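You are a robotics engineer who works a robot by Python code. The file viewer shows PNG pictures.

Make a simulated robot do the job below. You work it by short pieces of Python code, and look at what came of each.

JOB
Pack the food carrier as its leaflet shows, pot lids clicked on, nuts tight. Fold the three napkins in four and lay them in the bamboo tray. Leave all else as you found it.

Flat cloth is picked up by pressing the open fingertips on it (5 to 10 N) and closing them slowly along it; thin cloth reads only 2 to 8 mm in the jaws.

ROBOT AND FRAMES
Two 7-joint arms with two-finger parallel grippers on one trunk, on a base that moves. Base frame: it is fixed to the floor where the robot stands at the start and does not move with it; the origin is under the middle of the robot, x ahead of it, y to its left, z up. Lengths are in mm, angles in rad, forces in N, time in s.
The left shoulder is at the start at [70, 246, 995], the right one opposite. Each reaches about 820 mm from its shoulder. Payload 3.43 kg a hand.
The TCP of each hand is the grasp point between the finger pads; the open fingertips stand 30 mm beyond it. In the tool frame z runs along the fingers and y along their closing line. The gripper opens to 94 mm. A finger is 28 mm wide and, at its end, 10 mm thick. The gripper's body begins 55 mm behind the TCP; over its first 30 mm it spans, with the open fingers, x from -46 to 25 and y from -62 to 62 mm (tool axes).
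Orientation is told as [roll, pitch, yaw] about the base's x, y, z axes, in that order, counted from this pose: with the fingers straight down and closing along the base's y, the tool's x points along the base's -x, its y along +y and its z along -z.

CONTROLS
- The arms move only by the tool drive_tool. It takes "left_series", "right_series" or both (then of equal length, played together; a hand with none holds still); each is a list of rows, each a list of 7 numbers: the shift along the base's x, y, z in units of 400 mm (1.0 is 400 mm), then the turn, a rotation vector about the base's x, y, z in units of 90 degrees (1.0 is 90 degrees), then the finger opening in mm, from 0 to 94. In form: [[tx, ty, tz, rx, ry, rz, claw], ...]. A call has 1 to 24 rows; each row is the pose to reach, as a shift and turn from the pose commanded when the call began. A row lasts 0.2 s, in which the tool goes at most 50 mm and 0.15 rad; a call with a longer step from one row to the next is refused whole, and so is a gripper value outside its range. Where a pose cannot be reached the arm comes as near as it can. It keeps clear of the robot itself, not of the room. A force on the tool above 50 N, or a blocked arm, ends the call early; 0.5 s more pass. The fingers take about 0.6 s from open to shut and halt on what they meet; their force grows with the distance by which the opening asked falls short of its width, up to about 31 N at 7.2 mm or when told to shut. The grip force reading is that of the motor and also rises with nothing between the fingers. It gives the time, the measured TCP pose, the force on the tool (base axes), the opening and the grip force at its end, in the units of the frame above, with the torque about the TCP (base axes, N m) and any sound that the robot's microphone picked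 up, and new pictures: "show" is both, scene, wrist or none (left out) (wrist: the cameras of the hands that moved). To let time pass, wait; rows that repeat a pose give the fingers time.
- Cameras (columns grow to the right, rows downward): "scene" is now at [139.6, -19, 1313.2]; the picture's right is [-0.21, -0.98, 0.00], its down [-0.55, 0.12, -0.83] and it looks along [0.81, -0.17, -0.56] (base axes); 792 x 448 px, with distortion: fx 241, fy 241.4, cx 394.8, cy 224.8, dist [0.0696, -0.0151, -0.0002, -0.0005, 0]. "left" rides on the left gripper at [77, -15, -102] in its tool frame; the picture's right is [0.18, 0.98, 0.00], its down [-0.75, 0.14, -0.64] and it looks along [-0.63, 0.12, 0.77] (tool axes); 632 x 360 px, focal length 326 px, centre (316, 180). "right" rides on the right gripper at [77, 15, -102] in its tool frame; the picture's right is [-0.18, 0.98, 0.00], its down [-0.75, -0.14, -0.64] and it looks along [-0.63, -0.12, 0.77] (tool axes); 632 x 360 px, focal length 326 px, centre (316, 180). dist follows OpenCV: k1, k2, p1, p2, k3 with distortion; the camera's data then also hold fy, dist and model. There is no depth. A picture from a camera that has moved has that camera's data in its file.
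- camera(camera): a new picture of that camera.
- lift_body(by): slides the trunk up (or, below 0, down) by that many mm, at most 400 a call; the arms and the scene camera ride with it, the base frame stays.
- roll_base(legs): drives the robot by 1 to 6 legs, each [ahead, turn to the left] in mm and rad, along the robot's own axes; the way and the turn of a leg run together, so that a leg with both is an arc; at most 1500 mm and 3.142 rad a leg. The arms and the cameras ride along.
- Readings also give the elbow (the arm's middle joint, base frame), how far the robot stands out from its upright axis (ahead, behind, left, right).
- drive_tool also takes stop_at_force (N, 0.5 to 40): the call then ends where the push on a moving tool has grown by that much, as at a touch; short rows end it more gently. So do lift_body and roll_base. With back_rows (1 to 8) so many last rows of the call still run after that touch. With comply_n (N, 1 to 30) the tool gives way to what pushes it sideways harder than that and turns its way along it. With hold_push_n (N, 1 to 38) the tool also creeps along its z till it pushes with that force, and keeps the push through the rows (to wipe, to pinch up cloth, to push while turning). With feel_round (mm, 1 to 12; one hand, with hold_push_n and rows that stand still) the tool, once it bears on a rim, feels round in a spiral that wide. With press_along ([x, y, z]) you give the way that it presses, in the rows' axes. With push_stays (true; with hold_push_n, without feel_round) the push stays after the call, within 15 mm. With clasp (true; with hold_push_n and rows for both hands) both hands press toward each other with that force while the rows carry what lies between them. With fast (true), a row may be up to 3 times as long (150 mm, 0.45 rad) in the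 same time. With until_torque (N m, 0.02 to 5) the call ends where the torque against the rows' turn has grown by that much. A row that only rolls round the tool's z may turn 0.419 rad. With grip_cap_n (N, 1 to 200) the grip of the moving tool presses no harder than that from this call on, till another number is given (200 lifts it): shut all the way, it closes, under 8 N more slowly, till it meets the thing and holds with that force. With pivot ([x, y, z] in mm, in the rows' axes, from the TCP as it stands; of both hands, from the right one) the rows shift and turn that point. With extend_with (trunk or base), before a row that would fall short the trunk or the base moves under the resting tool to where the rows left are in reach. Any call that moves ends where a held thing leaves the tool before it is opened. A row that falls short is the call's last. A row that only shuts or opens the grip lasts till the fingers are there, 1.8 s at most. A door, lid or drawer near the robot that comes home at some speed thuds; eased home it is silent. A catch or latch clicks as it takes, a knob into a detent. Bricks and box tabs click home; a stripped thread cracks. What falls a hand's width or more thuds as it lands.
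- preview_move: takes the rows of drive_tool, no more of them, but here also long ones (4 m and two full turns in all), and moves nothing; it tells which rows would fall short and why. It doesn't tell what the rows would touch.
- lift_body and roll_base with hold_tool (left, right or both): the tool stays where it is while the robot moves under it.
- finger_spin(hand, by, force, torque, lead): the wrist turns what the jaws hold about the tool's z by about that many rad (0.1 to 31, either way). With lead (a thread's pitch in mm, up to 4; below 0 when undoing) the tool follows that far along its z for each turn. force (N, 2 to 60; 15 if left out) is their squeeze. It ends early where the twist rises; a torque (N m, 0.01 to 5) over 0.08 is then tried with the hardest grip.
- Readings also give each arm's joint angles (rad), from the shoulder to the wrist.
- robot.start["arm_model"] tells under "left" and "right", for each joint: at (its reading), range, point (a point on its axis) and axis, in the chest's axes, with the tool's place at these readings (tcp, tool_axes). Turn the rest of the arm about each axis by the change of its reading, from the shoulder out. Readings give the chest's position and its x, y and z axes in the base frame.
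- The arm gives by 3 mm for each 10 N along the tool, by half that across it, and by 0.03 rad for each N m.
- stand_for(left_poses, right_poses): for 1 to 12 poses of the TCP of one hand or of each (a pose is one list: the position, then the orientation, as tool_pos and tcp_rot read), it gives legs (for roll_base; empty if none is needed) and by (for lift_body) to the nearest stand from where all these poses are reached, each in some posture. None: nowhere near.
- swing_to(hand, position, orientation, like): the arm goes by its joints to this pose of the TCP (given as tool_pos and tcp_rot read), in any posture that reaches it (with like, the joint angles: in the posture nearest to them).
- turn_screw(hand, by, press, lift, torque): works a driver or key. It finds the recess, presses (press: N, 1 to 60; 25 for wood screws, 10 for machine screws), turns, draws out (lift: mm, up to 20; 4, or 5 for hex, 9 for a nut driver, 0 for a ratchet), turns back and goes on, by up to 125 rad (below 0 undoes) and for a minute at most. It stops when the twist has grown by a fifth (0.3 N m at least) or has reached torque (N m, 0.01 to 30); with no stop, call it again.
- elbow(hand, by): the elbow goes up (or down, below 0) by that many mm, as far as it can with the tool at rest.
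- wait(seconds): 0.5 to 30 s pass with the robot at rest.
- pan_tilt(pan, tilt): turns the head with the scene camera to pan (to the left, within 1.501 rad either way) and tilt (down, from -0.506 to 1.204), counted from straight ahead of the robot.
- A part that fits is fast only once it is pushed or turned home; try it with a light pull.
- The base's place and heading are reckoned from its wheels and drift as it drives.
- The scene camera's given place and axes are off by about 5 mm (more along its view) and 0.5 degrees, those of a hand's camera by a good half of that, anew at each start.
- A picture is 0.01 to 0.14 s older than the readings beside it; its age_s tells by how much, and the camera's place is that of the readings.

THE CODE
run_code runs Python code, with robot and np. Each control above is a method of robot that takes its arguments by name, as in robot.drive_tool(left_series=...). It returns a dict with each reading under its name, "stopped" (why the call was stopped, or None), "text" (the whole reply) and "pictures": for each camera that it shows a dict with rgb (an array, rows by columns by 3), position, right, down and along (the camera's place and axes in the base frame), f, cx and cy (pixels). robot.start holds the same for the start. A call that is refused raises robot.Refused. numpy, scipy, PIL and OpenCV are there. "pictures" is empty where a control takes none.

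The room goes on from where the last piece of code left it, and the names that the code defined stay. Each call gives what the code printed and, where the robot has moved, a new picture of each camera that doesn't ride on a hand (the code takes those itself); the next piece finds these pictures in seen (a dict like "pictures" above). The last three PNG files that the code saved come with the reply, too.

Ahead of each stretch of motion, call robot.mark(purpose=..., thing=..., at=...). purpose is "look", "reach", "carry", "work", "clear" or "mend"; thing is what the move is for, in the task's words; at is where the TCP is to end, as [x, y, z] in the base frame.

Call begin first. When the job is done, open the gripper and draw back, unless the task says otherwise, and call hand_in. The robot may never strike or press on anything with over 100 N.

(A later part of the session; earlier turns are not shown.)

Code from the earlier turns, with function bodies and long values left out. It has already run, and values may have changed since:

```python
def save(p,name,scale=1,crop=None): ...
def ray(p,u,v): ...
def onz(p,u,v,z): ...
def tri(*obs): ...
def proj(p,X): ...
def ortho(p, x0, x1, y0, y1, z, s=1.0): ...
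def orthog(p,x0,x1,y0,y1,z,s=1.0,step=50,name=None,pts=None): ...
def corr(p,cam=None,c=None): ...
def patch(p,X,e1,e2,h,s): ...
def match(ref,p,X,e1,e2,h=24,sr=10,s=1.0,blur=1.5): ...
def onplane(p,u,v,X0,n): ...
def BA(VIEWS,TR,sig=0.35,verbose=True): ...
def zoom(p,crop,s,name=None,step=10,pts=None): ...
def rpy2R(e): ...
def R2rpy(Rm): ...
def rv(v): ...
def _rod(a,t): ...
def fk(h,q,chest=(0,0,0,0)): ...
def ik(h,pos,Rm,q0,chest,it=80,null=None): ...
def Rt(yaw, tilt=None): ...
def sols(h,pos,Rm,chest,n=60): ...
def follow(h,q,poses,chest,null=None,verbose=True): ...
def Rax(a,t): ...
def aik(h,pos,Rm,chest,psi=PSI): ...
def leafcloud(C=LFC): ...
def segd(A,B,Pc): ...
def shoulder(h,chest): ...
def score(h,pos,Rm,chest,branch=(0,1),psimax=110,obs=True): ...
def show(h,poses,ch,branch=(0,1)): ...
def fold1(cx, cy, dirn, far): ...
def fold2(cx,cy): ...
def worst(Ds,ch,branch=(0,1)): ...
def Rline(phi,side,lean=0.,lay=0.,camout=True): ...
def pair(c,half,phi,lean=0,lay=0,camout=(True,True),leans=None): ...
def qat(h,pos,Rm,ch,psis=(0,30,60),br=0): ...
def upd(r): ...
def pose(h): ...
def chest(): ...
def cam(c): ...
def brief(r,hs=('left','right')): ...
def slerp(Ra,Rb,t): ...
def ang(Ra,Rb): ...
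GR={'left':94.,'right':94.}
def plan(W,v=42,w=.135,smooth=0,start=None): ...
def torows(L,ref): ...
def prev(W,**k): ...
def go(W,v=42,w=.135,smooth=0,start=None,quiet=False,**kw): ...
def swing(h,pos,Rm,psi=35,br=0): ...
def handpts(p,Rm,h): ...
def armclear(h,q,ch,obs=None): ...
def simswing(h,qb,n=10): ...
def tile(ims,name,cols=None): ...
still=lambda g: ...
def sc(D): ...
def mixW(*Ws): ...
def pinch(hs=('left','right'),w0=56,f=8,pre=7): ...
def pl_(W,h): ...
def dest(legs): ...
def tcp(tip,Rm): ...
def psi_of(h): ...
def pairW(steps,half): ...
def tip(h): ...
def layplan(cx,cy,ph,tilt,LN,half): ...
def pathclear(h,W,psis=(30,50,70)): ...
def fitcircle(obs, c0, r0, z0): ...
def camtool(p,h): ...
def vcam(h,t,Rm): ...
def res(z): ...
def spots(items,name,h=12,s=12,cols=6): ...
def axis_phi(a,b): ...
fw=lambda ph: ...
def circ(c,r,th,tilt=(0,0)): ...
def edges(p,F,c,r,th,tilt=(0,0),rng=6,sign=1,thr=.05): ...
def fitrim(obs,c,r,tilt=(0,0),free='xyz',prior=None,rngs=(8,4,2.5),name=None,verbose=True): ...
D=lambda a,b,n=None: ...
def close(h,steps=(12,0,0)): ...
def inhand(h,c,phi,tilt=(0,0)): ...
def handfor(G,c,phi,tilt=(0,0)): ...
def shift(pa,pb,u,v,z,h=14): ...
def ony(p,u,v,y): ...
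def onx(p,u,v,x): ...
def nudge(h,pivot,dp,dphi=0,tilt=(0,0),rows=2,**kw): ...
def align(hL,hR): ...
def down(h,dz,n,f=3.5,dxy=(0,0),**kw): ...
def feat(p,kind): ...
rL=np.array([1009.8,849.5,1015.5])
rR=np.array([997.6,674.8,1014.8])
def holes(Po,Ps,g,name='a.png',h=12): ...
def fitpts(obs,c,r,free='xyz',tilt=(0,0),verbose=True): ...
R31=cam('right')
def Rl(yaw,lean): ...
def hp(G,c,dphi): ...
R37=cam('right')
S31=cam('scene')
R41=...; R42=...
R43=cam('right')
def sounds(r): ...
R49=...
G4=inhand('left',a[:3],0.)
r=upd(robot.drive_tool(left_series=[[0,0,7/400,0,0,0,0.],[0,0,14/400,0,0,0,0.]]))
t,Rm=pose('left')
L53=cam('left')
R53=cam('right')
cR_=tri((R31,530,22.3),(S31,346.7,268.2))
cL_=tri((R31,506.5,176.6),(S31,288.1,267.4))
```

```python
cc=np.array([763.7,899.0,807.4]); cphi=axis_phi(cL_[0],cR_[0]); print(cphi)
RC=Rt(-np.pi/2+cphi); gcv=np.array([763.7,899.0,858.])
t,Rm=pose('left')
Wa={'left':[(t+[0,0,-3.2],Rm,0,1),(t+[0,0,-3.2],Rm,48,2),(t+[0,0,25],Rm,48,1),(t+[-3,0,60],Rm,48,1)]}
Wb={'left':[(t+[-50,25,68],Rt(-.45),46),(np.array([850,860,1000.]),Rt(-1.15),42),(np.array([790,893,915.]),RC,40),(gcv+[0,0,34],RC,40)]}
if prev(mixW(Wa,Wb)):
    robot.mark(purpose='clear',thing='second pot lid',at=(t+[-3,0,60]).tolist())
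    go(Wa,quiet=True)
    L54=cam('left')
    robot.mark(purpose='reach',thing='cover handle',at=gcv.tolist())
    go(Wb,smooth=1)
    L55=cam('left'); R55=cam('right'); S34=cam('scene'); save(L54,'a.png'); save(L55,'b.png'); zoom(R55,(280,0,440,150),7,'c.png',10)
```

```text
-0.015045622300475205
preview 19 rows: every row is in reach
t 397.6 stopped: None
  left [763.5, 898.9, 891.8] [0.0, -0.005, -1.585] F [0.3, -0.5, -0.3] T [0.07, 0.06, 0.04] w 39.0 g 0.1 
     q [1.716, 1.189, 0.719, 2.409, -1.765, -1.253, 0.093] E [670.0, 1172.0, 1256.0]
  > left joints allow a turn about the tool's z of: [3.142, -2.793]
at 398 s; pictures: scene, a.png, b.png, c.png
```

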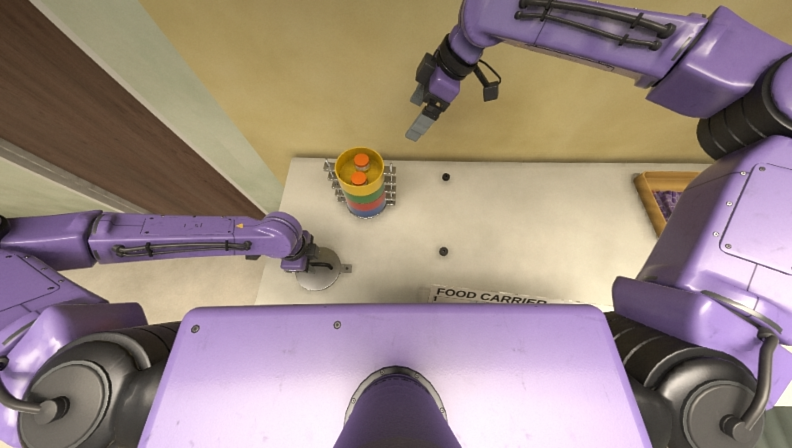

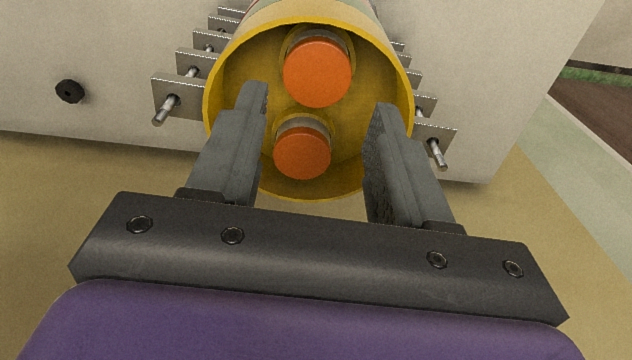

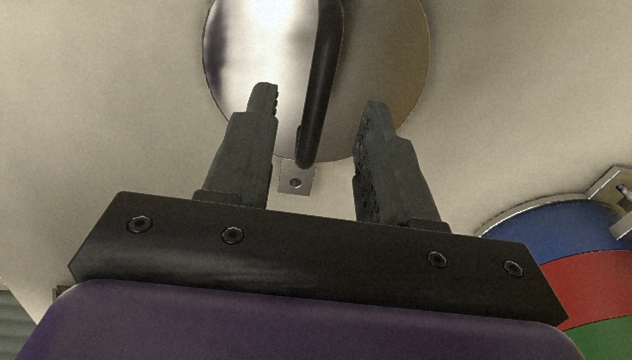

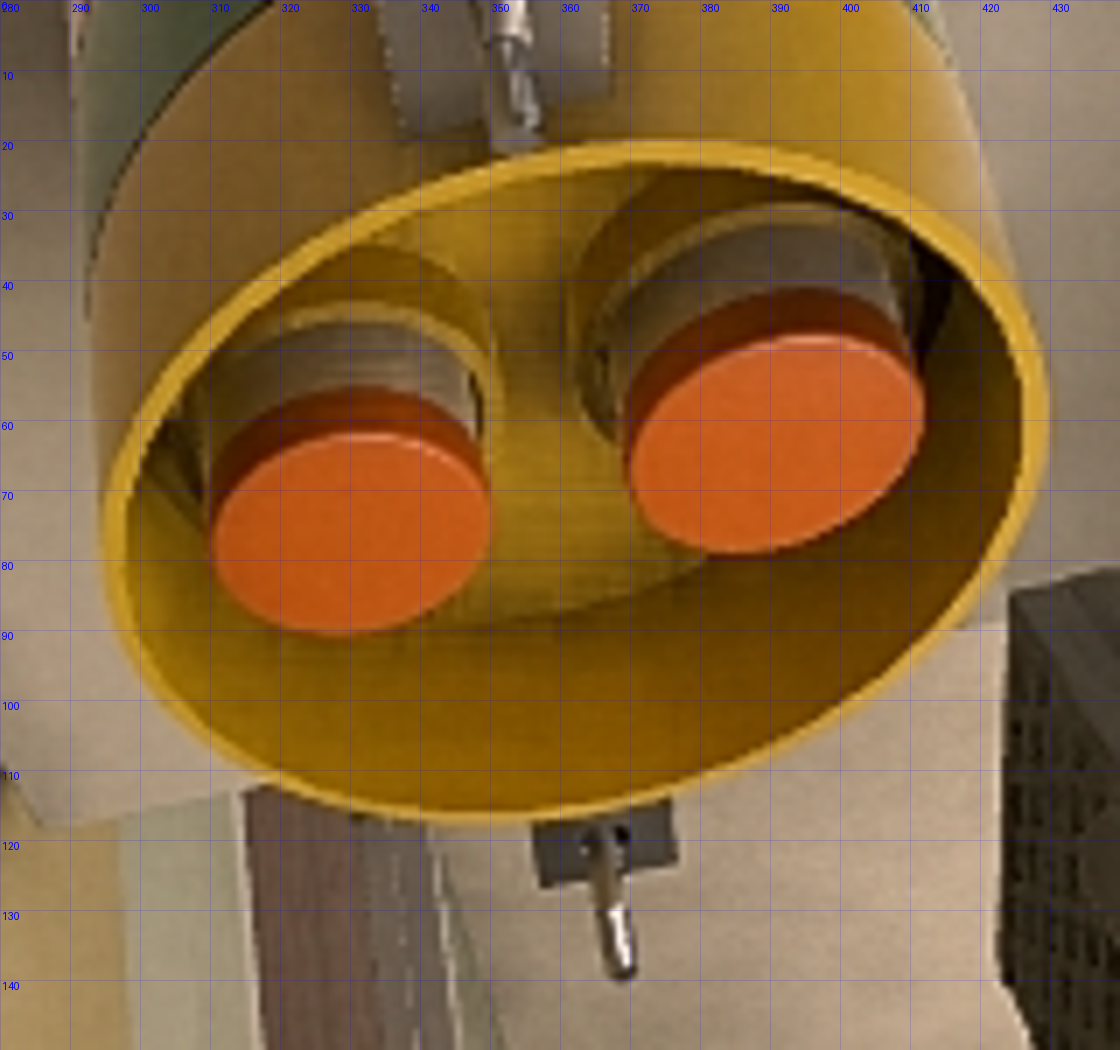

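```python
spots([('hole',L55,295.3,182.5)],'a.png',h=20,s=14)
print(onz(L55,295.3,182.6,807.4)); print(onz(L55,321,60,849),onz(L55,311,130,849))
print(proj(L55,np.array([[763.5,880,849.],[763.7,899,849],[763.9,920,849]])))
x=fitrim([(L55,'l',np.r_[D(150,230)],1,0,0)],cc,68,free='xy',name='b.png')
```

```text
[761.22 807.57 807.4 ]
[760.67 920.27 849.  ] [762.12 882.54 849.  ]
[[312.79 134.36]
 [319.35 102.73]
 [327.81  61.78]]
fit [764.17 896.2  807.4   68.  ] tilt [0.0, 0.0] n 20 inl 20 med 0.09 sd [0.06, 0.181]
at 398 s; pictures: b.png
```

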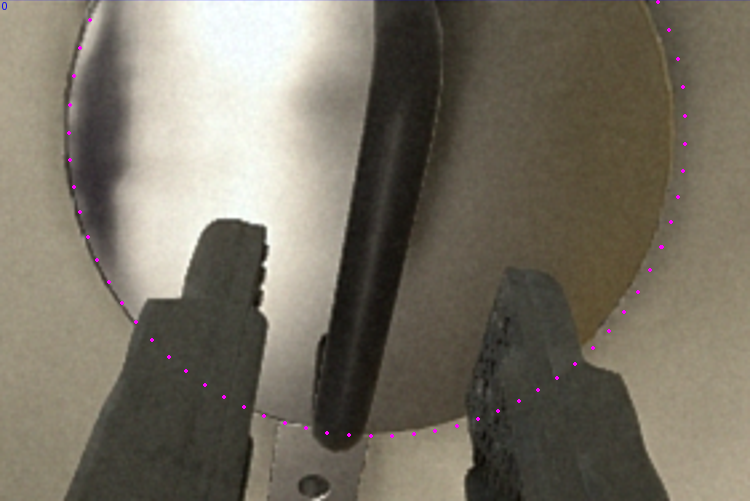

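```python
zoom(L55,(190,0,445,205),5,'a.png',10)
```

```text
at 398 s; pictures: a.png
```

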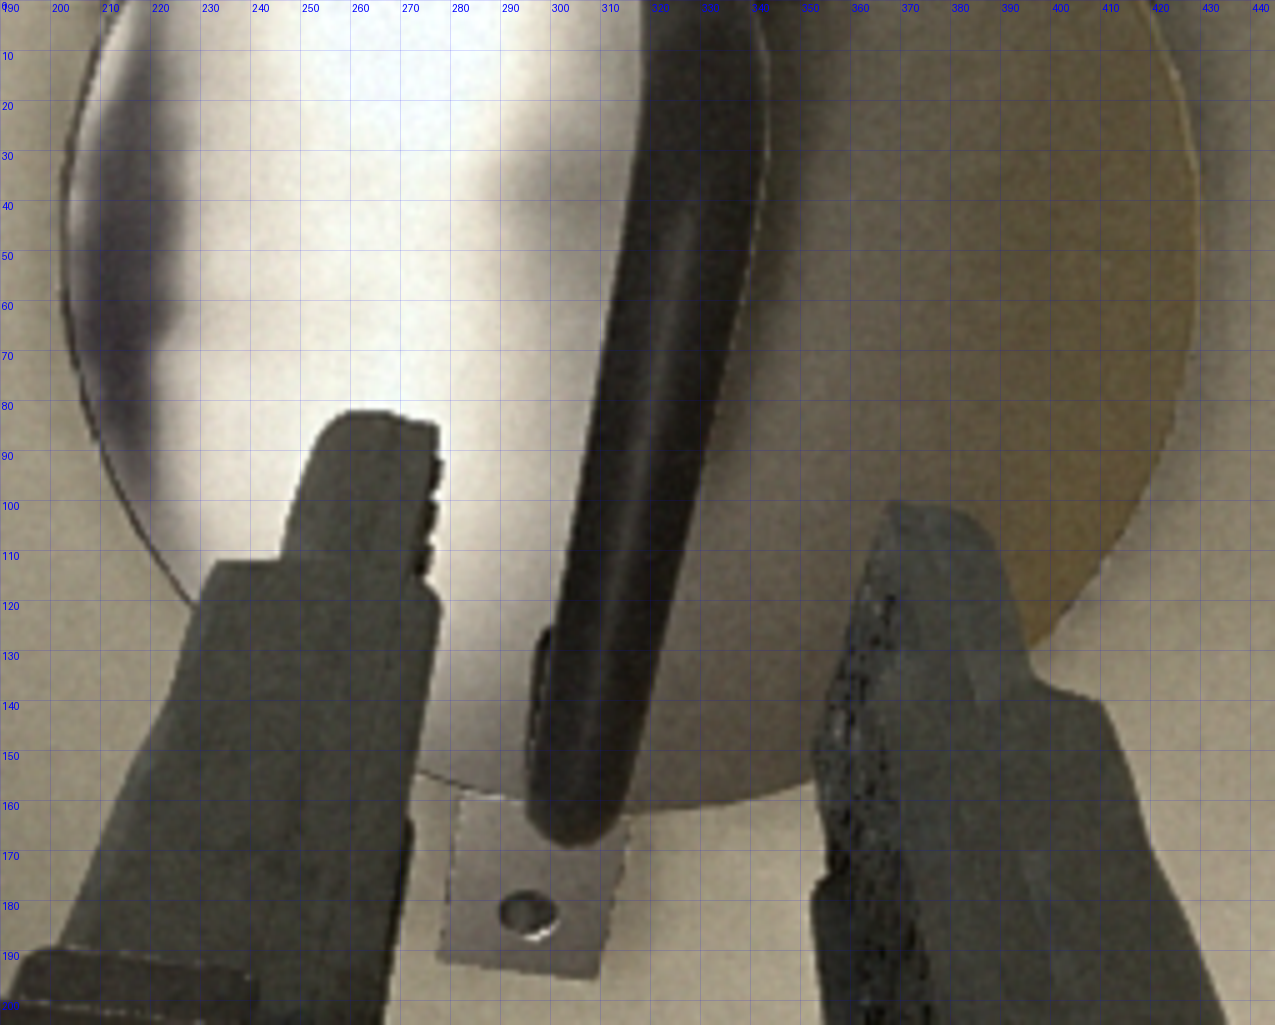

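```python
x=fitpts([(L55,[(203,45),(211,0),(215,100),(229,121),(273,154),(320,162.5),(352,156),(396,129),(420,96),(430,45),(420,0)],0,0)],cc,68,free='xyr')
h1=onz(L55,295.5,182.6,807.4); print(h1, np.linalg.norm((h1-x[:3])[:2]), axis_phi(x[:3],h1))
print(onz(L55,325,60,849),onz(L55,311,130,849))
gcv=np.array([x[0]+.3,x[1]+.8,858.])
go({'left':[(gcv+[0,0,14],RC,34,1),(gcv,RC,30,2)]})
r=upd(robot.drive_tool(left_series=[still(16),still(0),still(0)],grip_cap_n=200)); GR['left']=0; brief(r,['left'])
L56=cam('left'); S35=cam('scene'); R56=cam('right'); save(L56,'a.png'); spots([('sR',S35,346.7,268.2),('sR0',S31,346.7,268.2),('rL',R56,506.5,45.3),('rL0',R49,506.5,45.3)],'b.png',h=10,s=18,cols=4)
```

```text
fit [762.27 896.63 807.4   67.15] [0.0, 0.0] res [-1.2, 1.2, -0.4, -0.3, 0.6, 0.8, -0.1, -0.3, 0.2, -0.5, 0.1]
[761.38 807.6  807.4 ] 89.03415812222148 -0.01009795803870461
[762.47 920.59 849.  ] [762.12 882.54 849.  ]
t 399.0 stopped: None
  left [762.5, 897.9, 857.7] [-0.002, 0.005, -1.581] F [-0.1, 0.5, 0.1] T [-0.09, 0.01, 0.06] w 29.3 g 0.2 
     q [1.625, 1.096, 0.705, 2.328, -1.866, -1.171, 0.138] E [693.0, 1159.0, 1245.0]
  > left joints allow a turn about the tool's z of: [4.363, -2.793]
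t 400.2 stopped: None
  left [762.5, 897.9, 857.7] [-0.002, 0.005, -1.581] F [-0.7, 0.1, -0.2] T [0.04, -0.03, 0.08] w 11.0 g 30.7 
     q [1.625, 1.096, 0.705, 2.328, -1.866, -1.171, 0.138] E [693.0, 1159.0, 1245.0]
  > left joints allow a turn about the tool's z of: [4.363, -2.793]
at 400 s; pictures: scene, a.png, b.png
```

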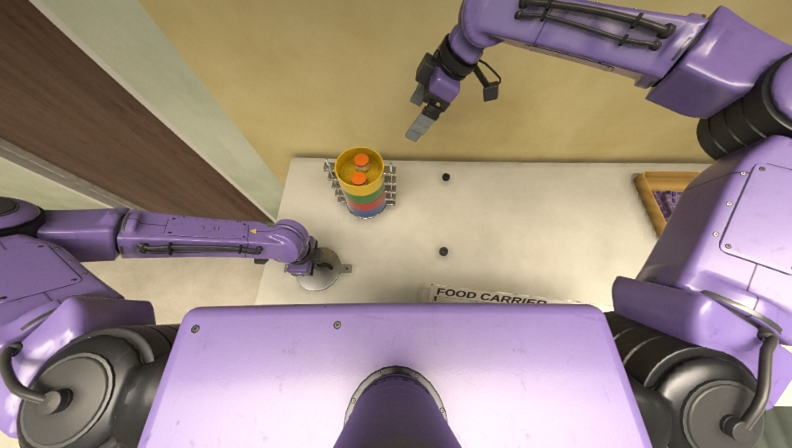

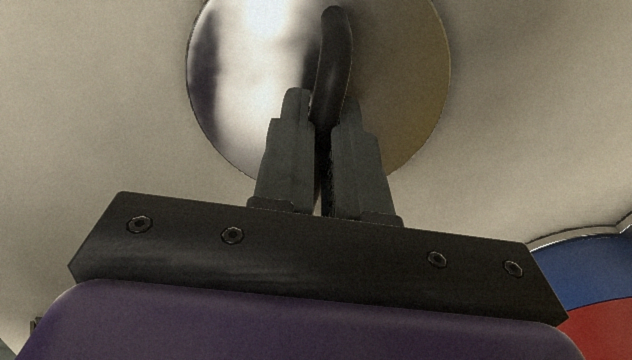

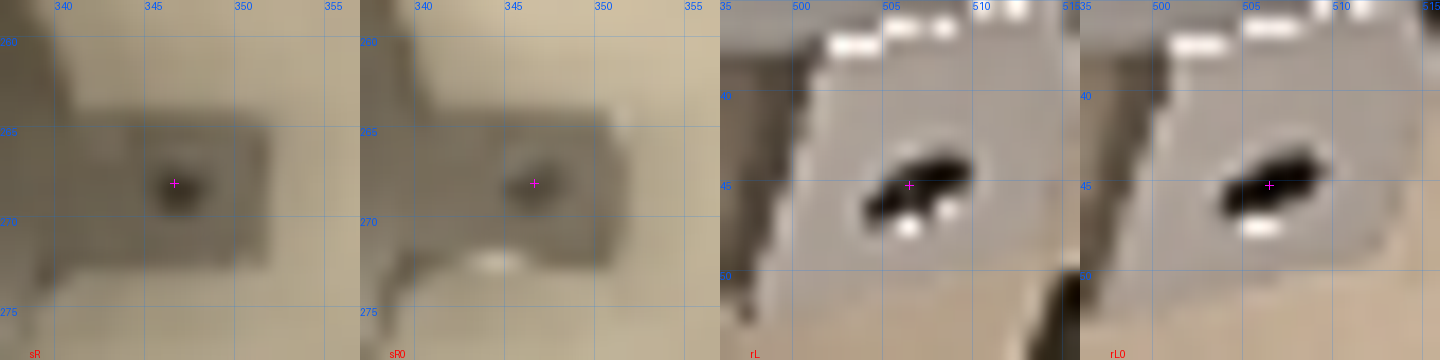

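```python
holes(R56,S35,0,'a.png',h=14)
holes(L54,R41,0,'b.png',h=16)
print(R56['position'])
```

```text
[('oL', np.float64(370.2), np.float64(139.6)), ('oR', np.float64(354.4), np.float64(20.7)), ('sL', np.float64(326.2), np.float64(158.8)), ('sR', np.float64(391.2), np.float64(163.3))]
[('oL', np.float64(445.4), np.float64(169.6)), ('oR', np.float64(156.3), np.float64(124.4)), ('sL', np.float64(495.7), np.float64(137.6)), ('sR', np.float64(189.6), np.float64(179.9))]
[ 990.6   497.13 1224.41]
at 400 s; pictures: a.png, b.png
```

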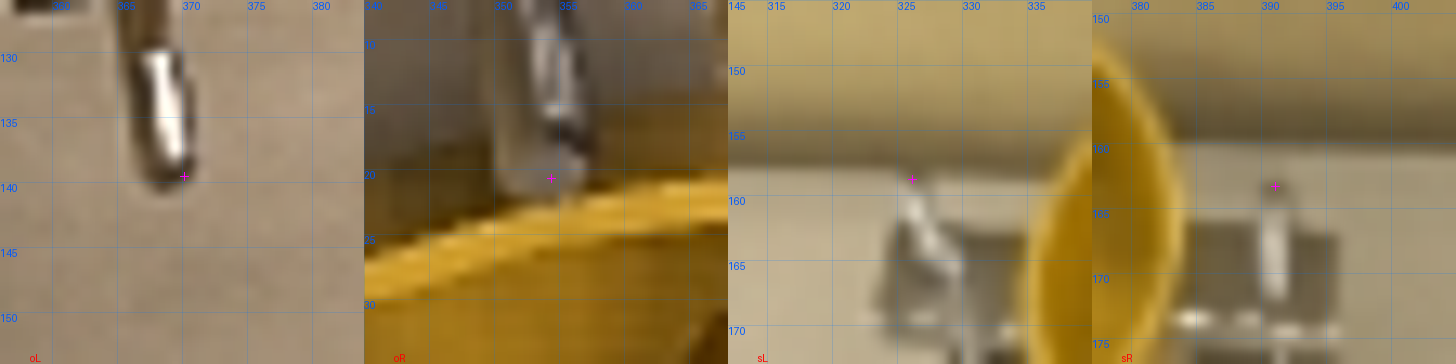

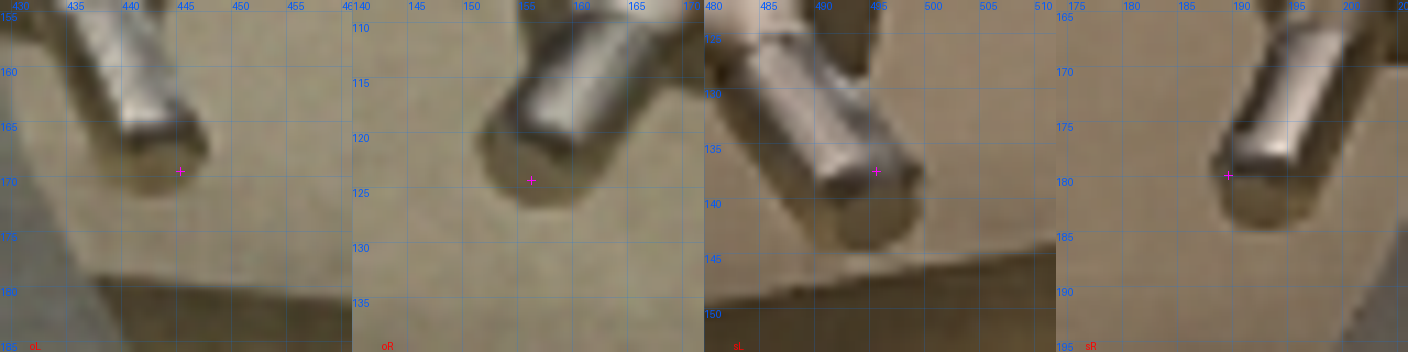

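```python
rL0,rR0=rL.copy(),rR.copy()
a=tri((R56,368.6,139.0),(S35,326.2,159.2)); b=tri((R56,353.6,19.8),(S35,391.1,163.6)); print(a,b)
print('all',tri((R56,368.6,139.0),(S35,326.2,159.2),(L54,442.7,168.6),(R41,494.8,141.2)),tri((R56,353.6,19.8),(S35,391.1,163.6),(L54,156.8,123.6),(R41,192.8,181.8)))
print('L54',onz(L54,442.7,168.6,1014.5),onz(L54,156.8,123.6,1014.5)); print('R41',onz(R41,494.8,141.2,1014.5),onz(R41,192.8,181.8,1014.5))
rL,rR=a[0],b[0]
G5=inhand('left',[762.3,897.2,807.4],-0.010); print(G5[0])
cT=np.array([1003.0,761.8,1030.]); pT_=-0.070
pts=[(np.array([766,897,830.]),-.01,2),(np.array([815,880,920.]),-.02,1),(np.array([875,835,1030.]),-.04,1),(cT+[-50,25,38],-.06,1),(cT+[-4,2,26],pT_,1),(cT+[0,0,10],pT_,1),(cT,pT_,1)]
W={'left':[handfor(G5,c,d)+(0,n) for c,d,n in pts]}
if prev(W,v=38):
    robot.mark(purpose='carry',thing='cover onto the rods',at=handfor(G5,cT-[0,0,29.5],pT_)[0].tolist())
    go(W,v=38)
    R57=cam('right'); S36=cam('scene'); L57=cam('left'); holes(R57,S36,15,h=16); save(R57,'b.png'); save(L57,'c.png')
```

```text
(array([1011.24,  850.49, 1013.04]), [0.7, 0.7]) (array([ 998.04,  675.01, 1013.29]), [0.1, 0.1])
all (array([1011.48,  849.65, 1013.66]), [0.4, 1.3, 1.0, 1.6]) (array([ 998.45,  674.97, 1013.6 ]), [0.4, 0.6, 0.7, 1.6])
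L54 [1009.96  848.11 1014.5 ] [ 997.21  675.02 1014.5 ]
R41 [1012.9   849.72 1014.5 ] [ 999.6   675.74 1014.5 ]
[-0.95 -0.09 50.3 ]
preview 16 rows: every row is in reach
t 404.2 stopped: None
  left [1004.1, 762.3, 1080.6] [-0.002, 0.007, -1.648] F [0.2, 0.2, -1.5] T [-0.05, 0.02, 0.05] w 11.0 g 31.6 
     q [1.943, 0.466, 1.129, 1.58, -0.77, -1.573, -0.195] E [801.0, 1018.0, 1346.0]
  > left joints allow a turn about the tool's z of: [3.491, -4.014]
[('oL', np.float64(370.7), np.float64(149.1)), ('oR', np.float64(356.3), np.float64(34.1)), ('sL', np.float64(324.5), np.float64(155.2)), ('sR', np.float64(391.0), np.float64(159.9))]
at 404 s; pictures: scene, a.png, b.png, c.png
```

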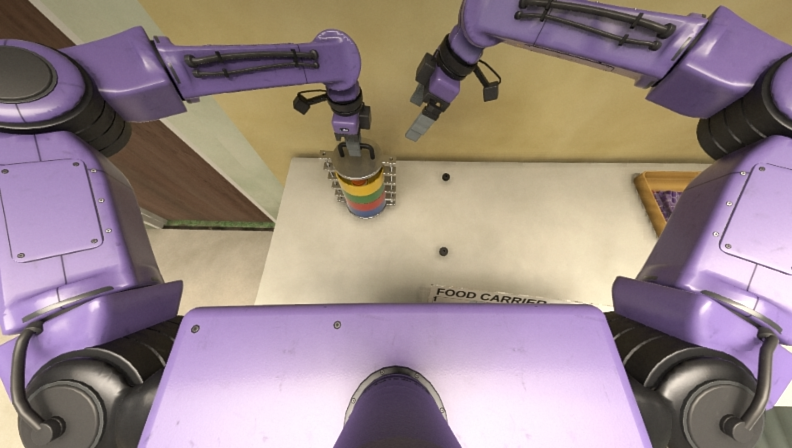

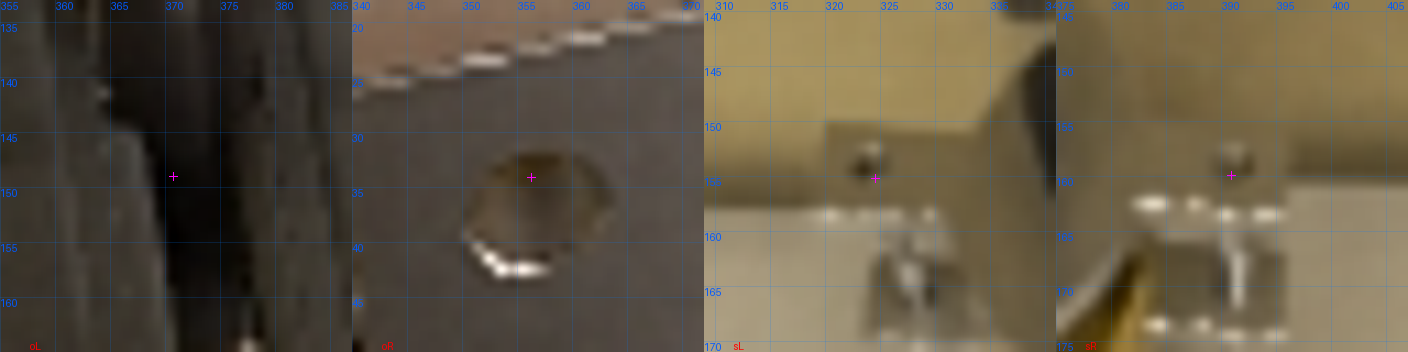

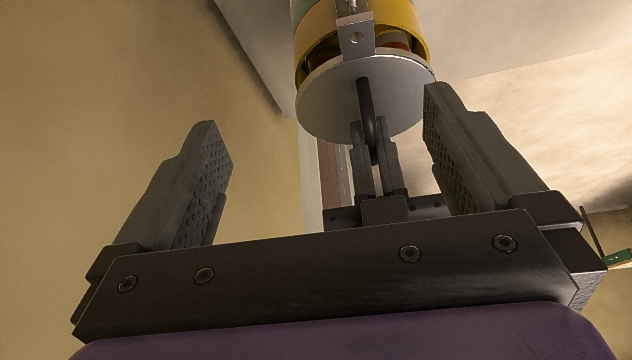

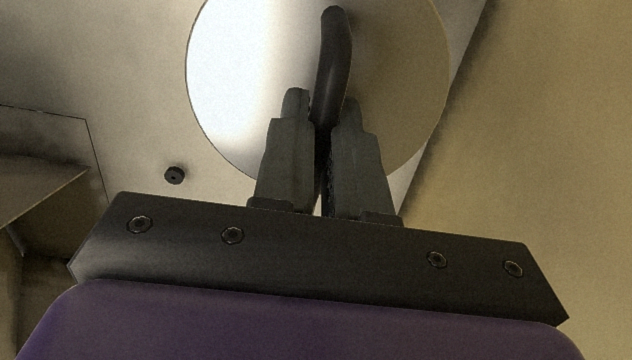

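```python
hR=tri((R57,357.0,37.1),(S36,391.3,159.0)); print(hR, hR[0]-rR)
hL=onz(S36,323.9,153.9,hR[0][2]); print(hL-rL, np.linalg.norm(hL-hR[0]))
c,dp,dphi=align(hL,hR[0])
```

```text
(array([ 997.87,  674.14, 1032.32]), [0.0, 0.0]) [-0.17 -0.87 19.03]
[ 0.75  0.61 19.28] 177.52368781250962
L [ 0.75  0.61 19.28] R [-0.17 -0.87 19.03] dp [ -0.29   0.13 -19.16] dphi 0.0046 span 177.5
at 404 s; pictures: none, as the robot has not moved
```

```python
nudge('left',c,[-.2,.1,-4],0.004,rows=1)
r=down('left',33,11,f=4)
R58=cam('right'); S37=cam('scene'); holes(R58,S37,-13,h=18); save(R58,'b.png')
```

```text
t 404.9 stopped: None
  left [1003.8, 762.5, 1076.4] [-0.002, 0.005, -1.639] F [-0.6, 0.4, -1.5] T [-0.07, -0.09, 0.05] w 11.0 g 31.3 
     q [1.939, 0.464, 1.122, 1.581, -0.777, -1.562, -0.19] E [801.0, 1017.0, 1345.0]
  > left joints allow a turn about the tool's z of: [3.491, -4.014]
t 407.7 stopped: stopped in row 11 (left hand): the force on the tool changed by as much as was asked; the commanded pose now lies on the row's line, as far along as the tool got
  left [1004.1, 762.6, 1050.1] [-0.002, 0.005, -1.639] F [-0.2, -0.2, -1.6] T [0.03, -0.04, 0.05] w 11.0 g 31.0 
     q [1.885, 0.463, 1.117, 1.581, -0.84, -1.518, -0.195] E [806.0, 1017.0, 1331.0]
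  > left joints allow a turn about the tool's z of: [3.142, -4.014]
  > stopped in row 11 (left hand): the force on the tool changed by as much as was asked; the commanded pose now lies on the row's line, as far along as the tool got
[('oL', np.float64(367.9), np.float64(130.0)), ('oR', np.float64(352.4), np.float64(8.4)), ('sL', np.float64(327.3), np.float64(162.2)), ('sR', np.float64(391.1), np.float64(166.7))]
at 408 s; pictures: scene, a.png, b.png
```

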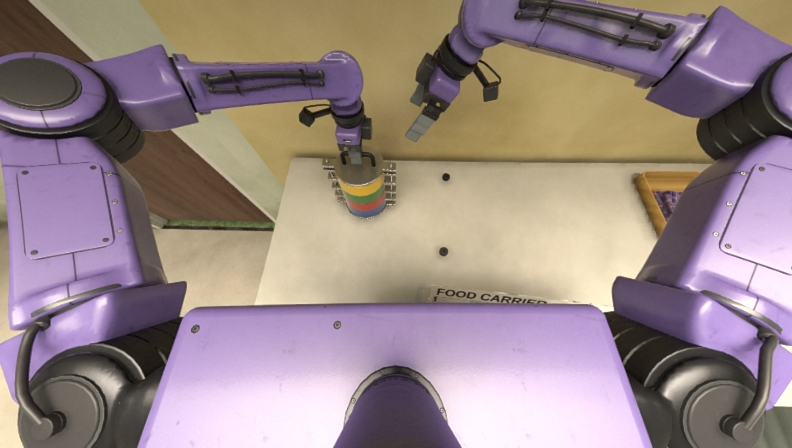

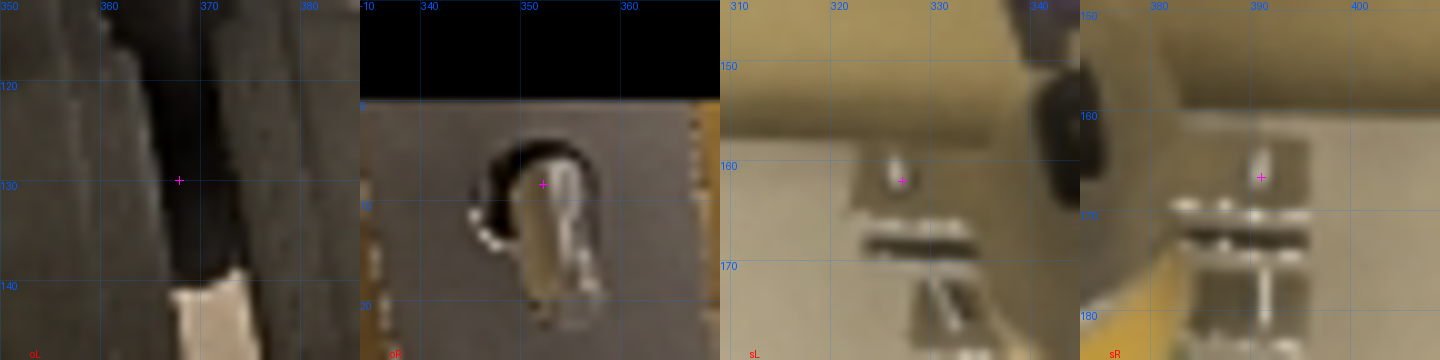

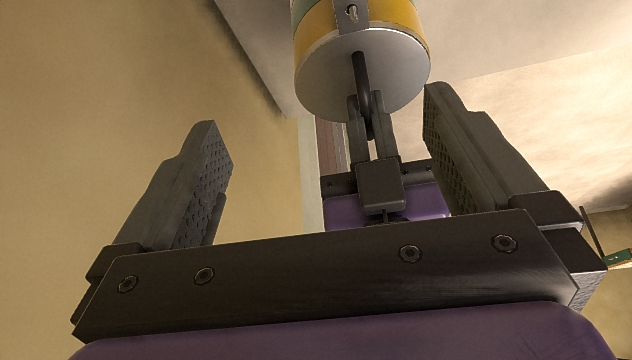

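```python
n2=tri((R37,596.3,103),(S31,443.9,251.1)); print(n2)
print(proj(R42,n2[0]),proj(L57,n2[0]),proj(R43,n2[0]))
for P in [(595.5,83),(580.5,93.5),(571,106),(571,117.5),(580.5,123),(596,121),(611,112),(621.5,99),(622.5,87)]:
    X=onz(R37,*P,n2[0][2])-n2[0]; print(P,np.round(np.linalg.norm(X),1),np.round(np.degrees(np.arctan2(X[1],X[0])),0))
for P in [(585,76),(570,85.5),(561,98.5),(561,109),(600,73)]:
    X=onz(R37,*P,800)-np.r_[n2[0][:2],800]; print('bot',P,np.round(np.linalg.norm(X),1),np.round(np.degrees(np.arctan2(X[1],X[0])),0))
its=[]
for nm,p in (('R42',R42),('L57',L57),('R37',R37),('S31',S31)):
    u,v=proj(p,n2[0])[0]
    if 0<u<p['rgb'].shape[1] and 0<v<p['rgb'].shape[0]:
        q=dict(p); q['rgb']=np.clip((p['rgb']/255.)**.5*255,0,255).astype(np.uint8); its.append((nm,q,u,v))
spots(its,'a.png',h=40,s=8,cols=2)
```

```text
(array([815.57, 509.62, 817.32]), [0.4, 0.4])
[[474.36 177.4 ]] [[172.42 177.35]] [[497.89 216.67]]
(595.5, 83) 13.9 -163.0
(580.5, 93.5) 13.5 -128.0
(571, 106) 14.1 -94.0
(571, 117.5) 14.2 -59.0
(580.5, 123) 14.0 -23.0
(596, 121) 14.1 14.0
(611, 112) 13.7 49.0
(621.5, 99) 13.6 85.0
(622.5, 87) 13.5 121.0
bot (585, 76) 8.9 170.0
bot (570, 85.5) 7.3 -126.0
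bot (561, 98.5) 10.1 -67.0
bot (561, 109) 14.2 -32.0
bot (600, 73) 13.1 131.0
at 408 s; pictures: a.png
```

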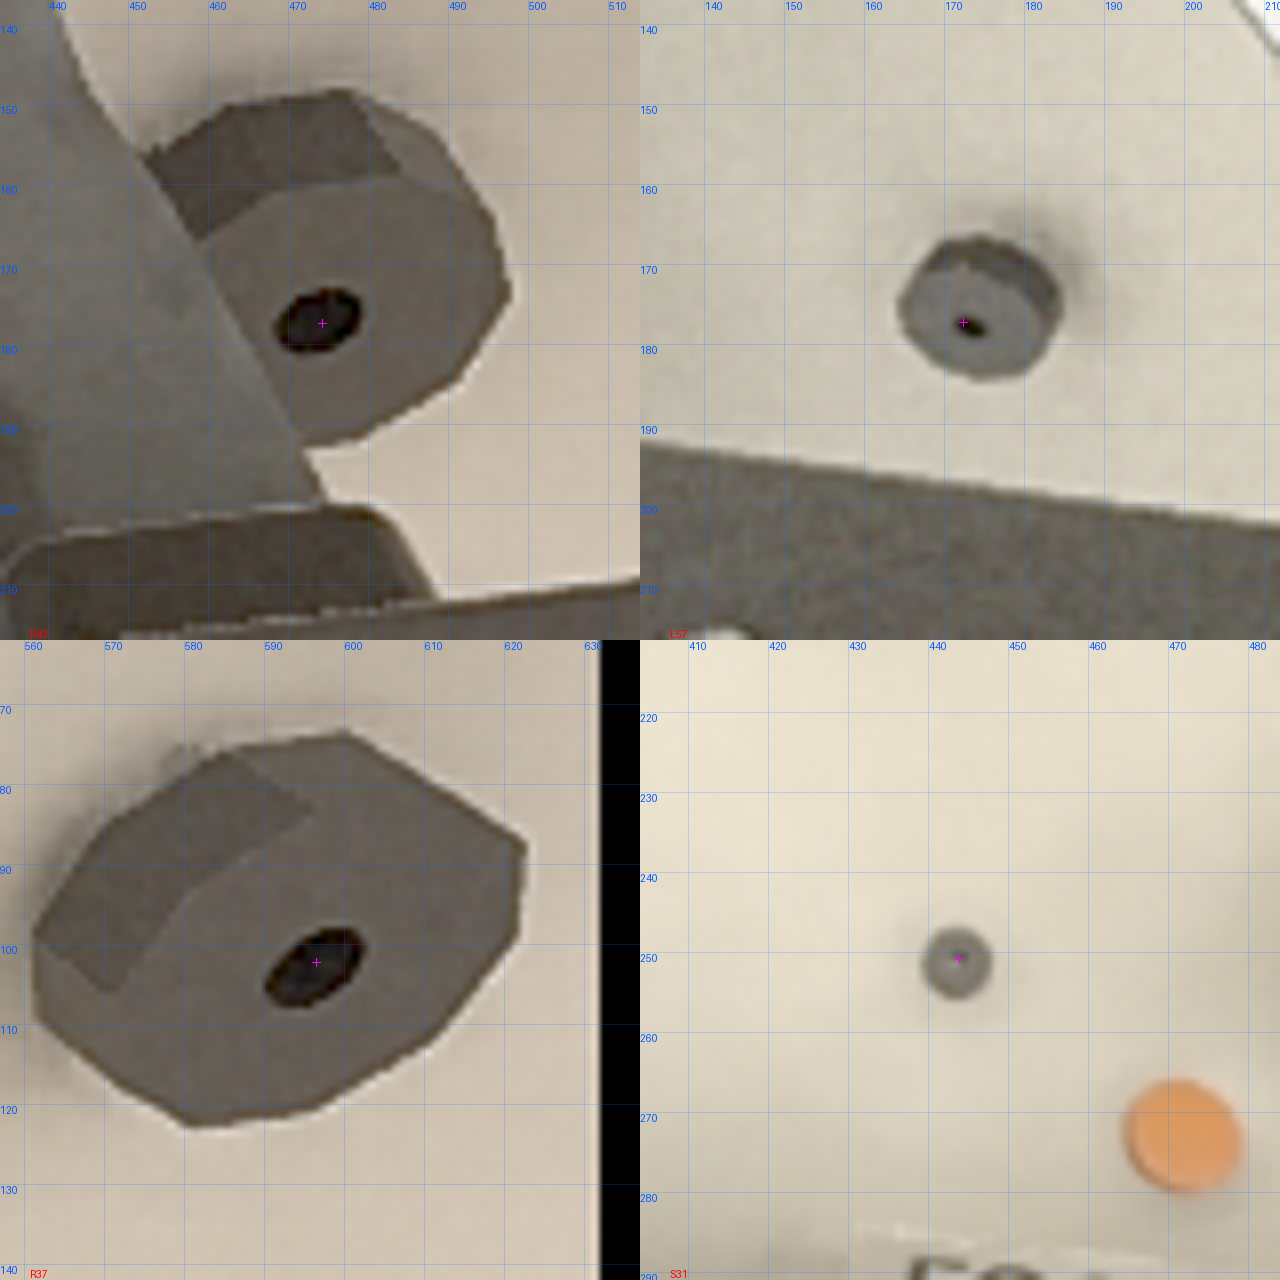

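```python
n2=tri((R37,596.3,103),(S31,443.9,251.0),(R42,473.8,177.1),(L57,173.4,177.9)); print(n2)
for zt in (812,813,814,815):
    print(zt,[np.round(onz(p,*a,zt)-onz(p,*b,800),1)[:2].tolist() for p,a,b in ((R37,(595.5,83),(585,76)),(R37,(571,106),(561,98.5)),(R42,(484,158.7),(477.5,148)),(R42,(458.8,167),(452,157)))])
t,Rm=pose('left'); RN=Rt(-1.649)
gn=np.array([n2[0][0],n2[0][1],834.])
Wa={'left':[(t+[0,0,-.4],Rm,11,1),(t+[0,0,-.4],Rm,30,2),(t+[0,0,40],Rm,34,1)]}
Wb={'left':[(t+[-45,-3,48],Rm,40),(np.array([880,735,1070.]),RN,42),(np.array([830,610,965.]),RN,42),(gn+[0,12,48],RN,42),(gn+[0,0,28],RN,42)]}
print(pathclear('left',Wb,(30,50,70,90)),pathclear('left',{'left':[(gn,RN)]},(30,50,70,90)),psi_of('left'))
prev(mixW(Wa,Wb))
```

```text
(array([816.07, 509.36, 817.06]), [0.3, 0.5, 0.4, 1.0])
812 [[-1.1, -1.6], [-1.1, -0.9], [-0.8, -0.7], [-1.2, 0.3]]
813 [[-1.8, -2.4], [-1.8, -1.6], [-1.6, -1.1], [-2.1, -0.1]]
814 [[-2.4, -3.1], [-2.5, -2.4], [-2.5, -1.6], [-3.0, -0.4]]
815 [[-3.0, -3.9], [-3.2, -3.1], [-3.3, -2.0], [-3.8, -0.8]]
[[274, 274, 274, 274], [188, 188, 188, 188], [113, 113, 113, 113], [107, 109, 109, 107], [103, 106, 106, 103]] [[95, 100, 102, 100]] 66.0
preview 18 rows: every row is in reach
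at 408 s; pictures: scene
```

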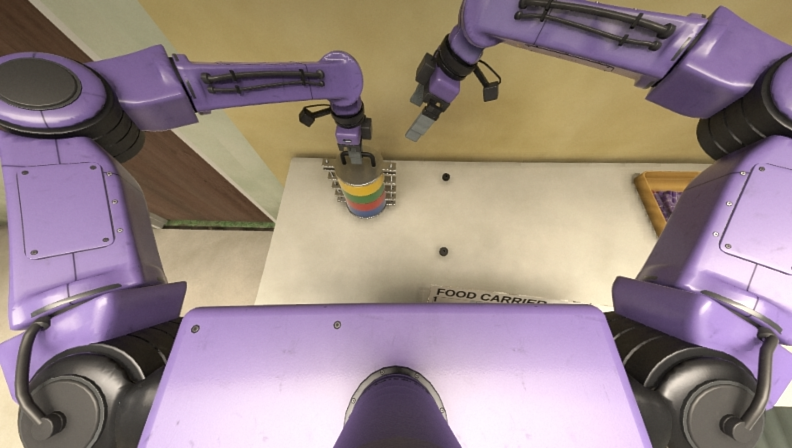

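```python
robot.mark(purpose='clear',thing='cover',at=(t+[0,0,40]).tolist())
go(Wa,quiet=True)
L59=cam('left')
robot.mark(purpose='reach',thing='first nut',at=gn.tolist())
go(Wb,smooth=1)
L60=cam('left'); R60=cam('right'); S38=cam('scene')
def bright(p,g=.55):
    q=dict(p); q['rgb']=np.clip((p['rgb']/255.)**g*255,0,255).astype(np.uint8); return q
u,v=proj(L60,n2[0])[0]; print(u,v)
zoom(bright(L60),(int(u)-45,int(v)-50,int(u)+45,int(v)+40),11,'a.png',10); save(L59,'b.png'); zoom(R60,(280,0,440,150),7,'c.png',10)
```

```text
t 412.9 stopped: None
  left [815.9, 509.2, 862.1] [0.004, -0.002, -1.646] F [0.3, -0.1, -0.5] T [0.0, 0.04, 0.04] w 43.1 g 0.1 
     q [1.487, -0.311, 1.016, 1.349, -1.201, -1.216, 0.353] E [812.0, 799.0, 1221.0]
  > left joints allow a turn about the tool's z of: [3.316, -2.618]
319.2087398056872 100.51447577639333
at 413 s; pictures: scene, a.png, b.png, c.png
```

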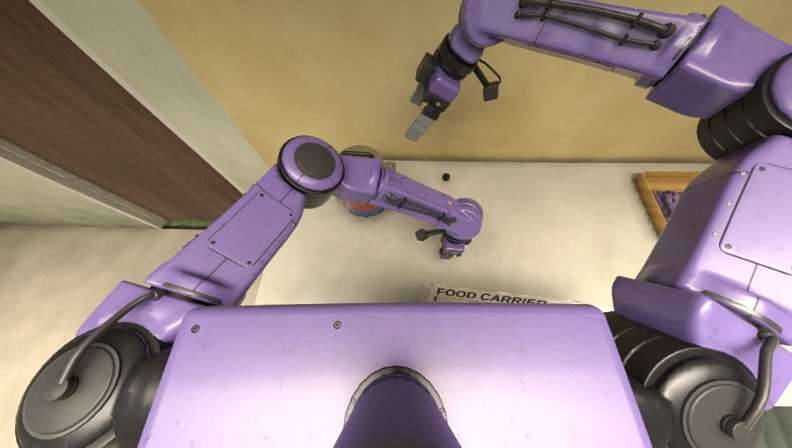

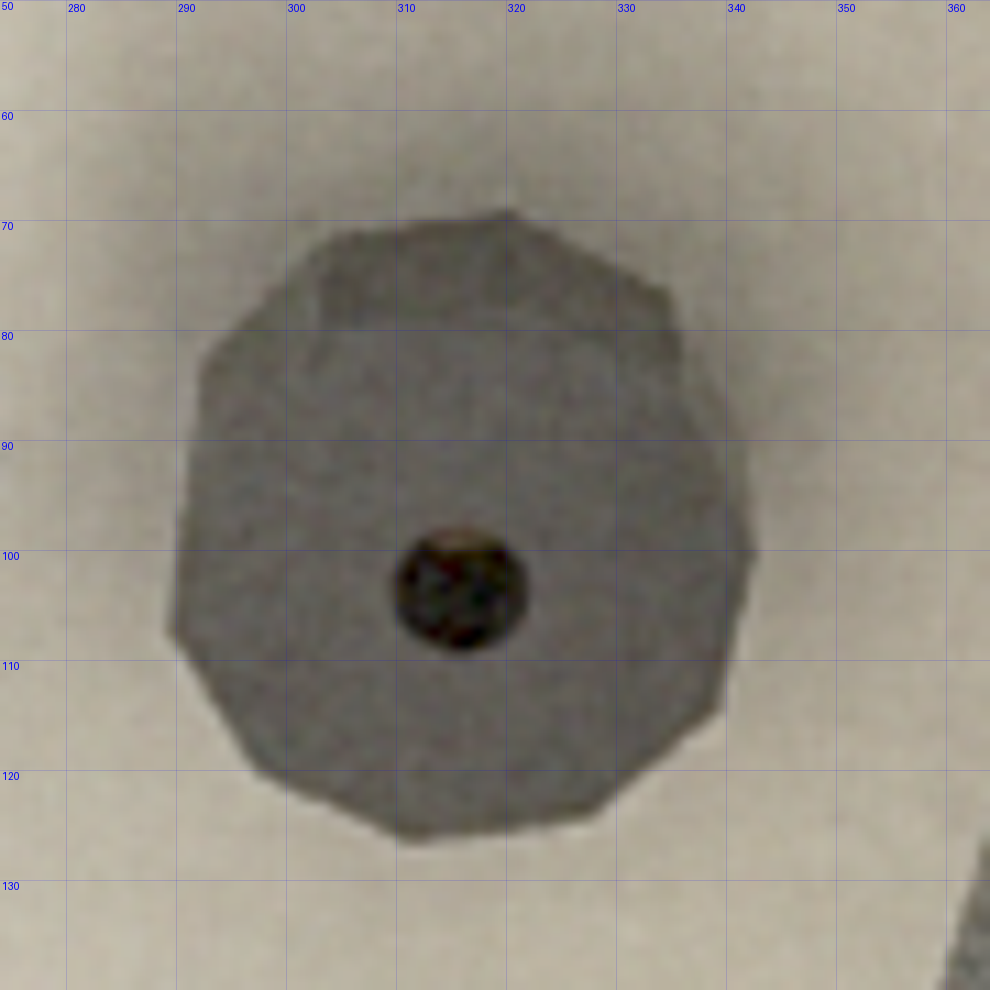

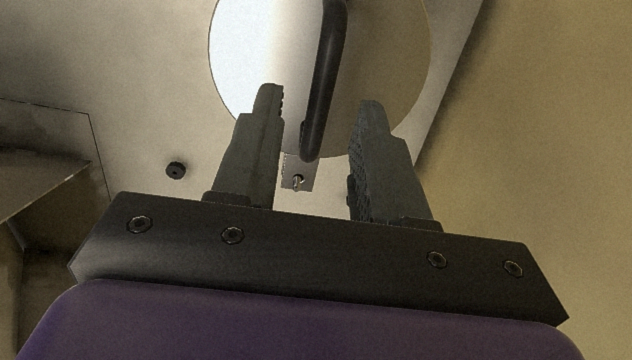

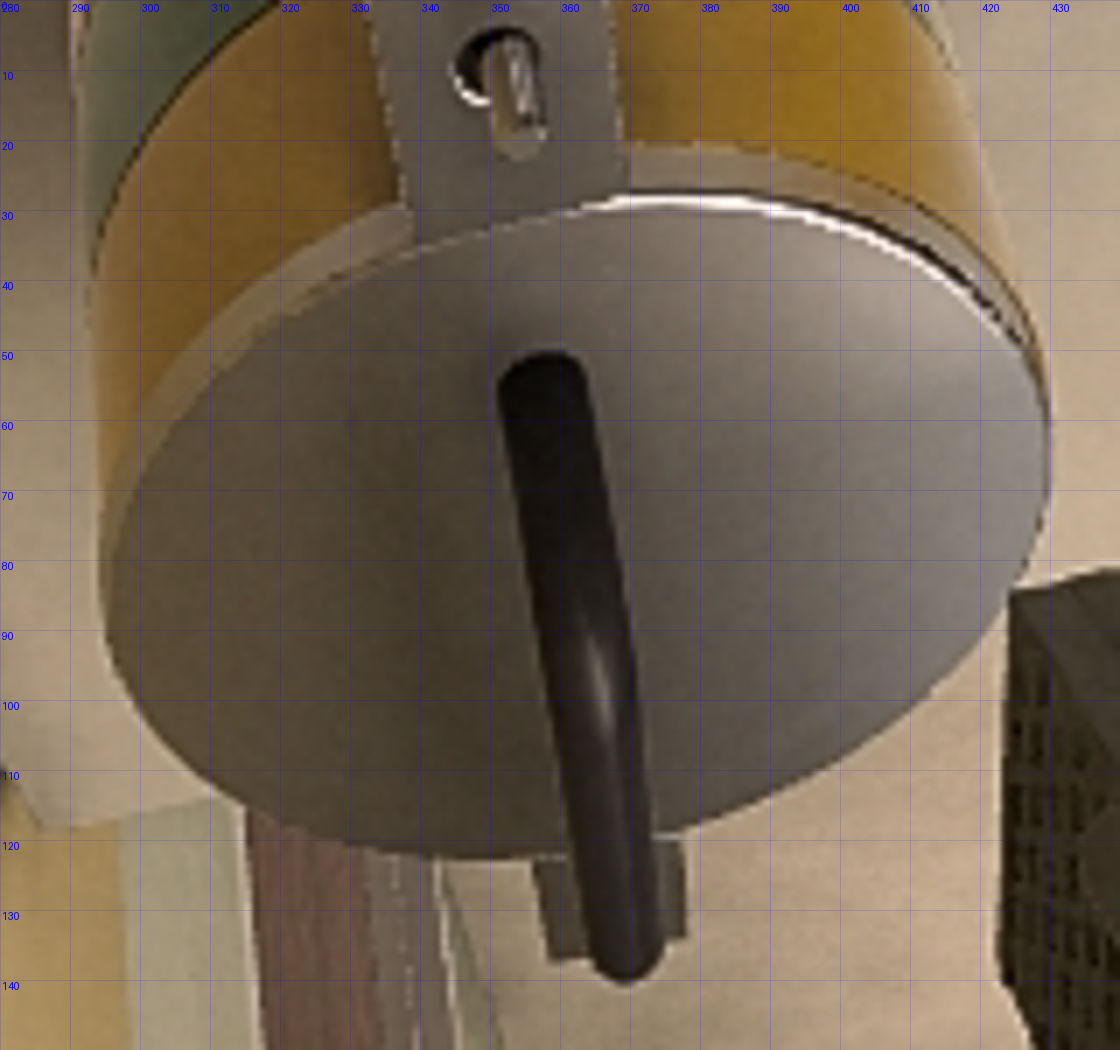

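```python
nn=tri((L60,316,103.3),(R37,596.3,103),(R42,473.8,177.1)); print(nn, tri((L60,316,103.3),(L57,173.4,177.9)))
zt=816.5; c0=onz(L60,316,103.3,zt); print(c0)
for P in [(289.3,107.3),(297.5,120.3),(311.5,126.8),(328,124),(339.3,114.5),(342.8,100),(303.5,79.5)]:
    X=onz(L60,*P,zt)-c0; print(P,np.round(np.linalg.norm(X),1),np.round(np.degrees(np.arctan2(X[1],X[0])),0))
for zb in (800,803,805,807):
    print(zb,[np.round(np.linalg.norm((onz(L60,*P,zb)-c0)[:2]),1) for P in [(303.5,71.5),(320.5,69),(335,76.5),(292.3,83)]])
```

```text
(array([814.58, 508.59, 818.61]), [0.1, 0.4, 0.5]) (array([814.95, 505.63, 813.57]), [0.2, 0.2])
[814.65 507.37 816.5 ]
(289.3, 107.3) 14.0 -164.0
(297.5, 120.3) 13.9 -129.0
(311.5, 126.8) 14.1 -94.0
(328, 124) 13.7 -56.0
(339.3, 114.5) 13.8 -22.0
(342.8, 100) 13.7 14.0
(303.5, 79.5) 14.1 122.0
800 [np.float64(11.9), np.float64(11.5), np.float64(12.5), np.float64(13.3)]
803 [np.float64(12.9), np.float64(12.7), np.float64(13.1), np.float64(13.5)]
805 [np.float64(13.6), np.float64(13.5), np.float64(13.6), np.float64(13.8)]
807 [np.float64(14.3), np.float64(14.3), np.float64(14.1), np.float64(14.0)]
at 413 s; pictures: none, as the robot has not moved
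```

```python
gn=np.array([814.9,507.9,835.])
go({'left':[(gn+[0,0,12],RN,40,1),(gn,RN,38,2)]})
r=upd(robot.drive_tool(left_series=[still(0),still(0)],grip_cap_n=20)); GR['left']=0; brief(r,['left'])
L61=cam('left'); zoom(bright(L61),(265,70,375,170),9,'a.png',10)
for y in (-1.65,-.5,0,.5,1.0,1.4):
    print(y,np.round(qat('left',[1010,849,1045],Rt(y),chest(),(50,))[0],2))
```

```text
t 414.0 stopped: None
  left [815.7, 507.9, 835.0] [-0.005, -0.002, -1.655] F [-0.2, 0.1, 0.5] T [-0.02, -0.02, 0.03] w 39.1 g 0.1 
     q [1.368, -0.307, 1.026, 1.271, -1.278, -1.239, 0.321] E [806.0, 800.0, 1191.0]
  > left joints allow a turn about the tool's z of: [3.316, -2.618]
t 414.9 stopped: None
  left [815.8, 507.9, 834.7] [-0.005, -0.002, -1.655] F [-0.2, 0.2, 0.7] T [-0.02, -0.04, 0.03] w 26.6 g 18.0 
     q [1.368, -0.307, 1.025, 1.269, -1.276, -1.239, 0.319] E [806.0, 800.0, 1191.0]
  > left joints allow a turn about the tool's z of: [3.316, -2.618]
-1.65 [ 2.14  0.52  0.74  1.64 -0.7  -1.26 -0.53]
-0.5 [ 2.14  0.52  0.74  1.64 -0.7  -1.26  0.62]
0 [ 2.14  0.52  0.74  1.64 -0.7  -1.26  1.12]
0.5 [ 2.14  0.52  0.74  1.64 -0.7  -1.26  1.62]
1.0 [ 2.14  0.52  0.74  1.64 -0.7  -1.26  2.12]
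1.4 [ 2.14  0.52  0.74  1.64 -0.7  -1.26  2.52]
at 415 s; pictures: scene, a.png
```

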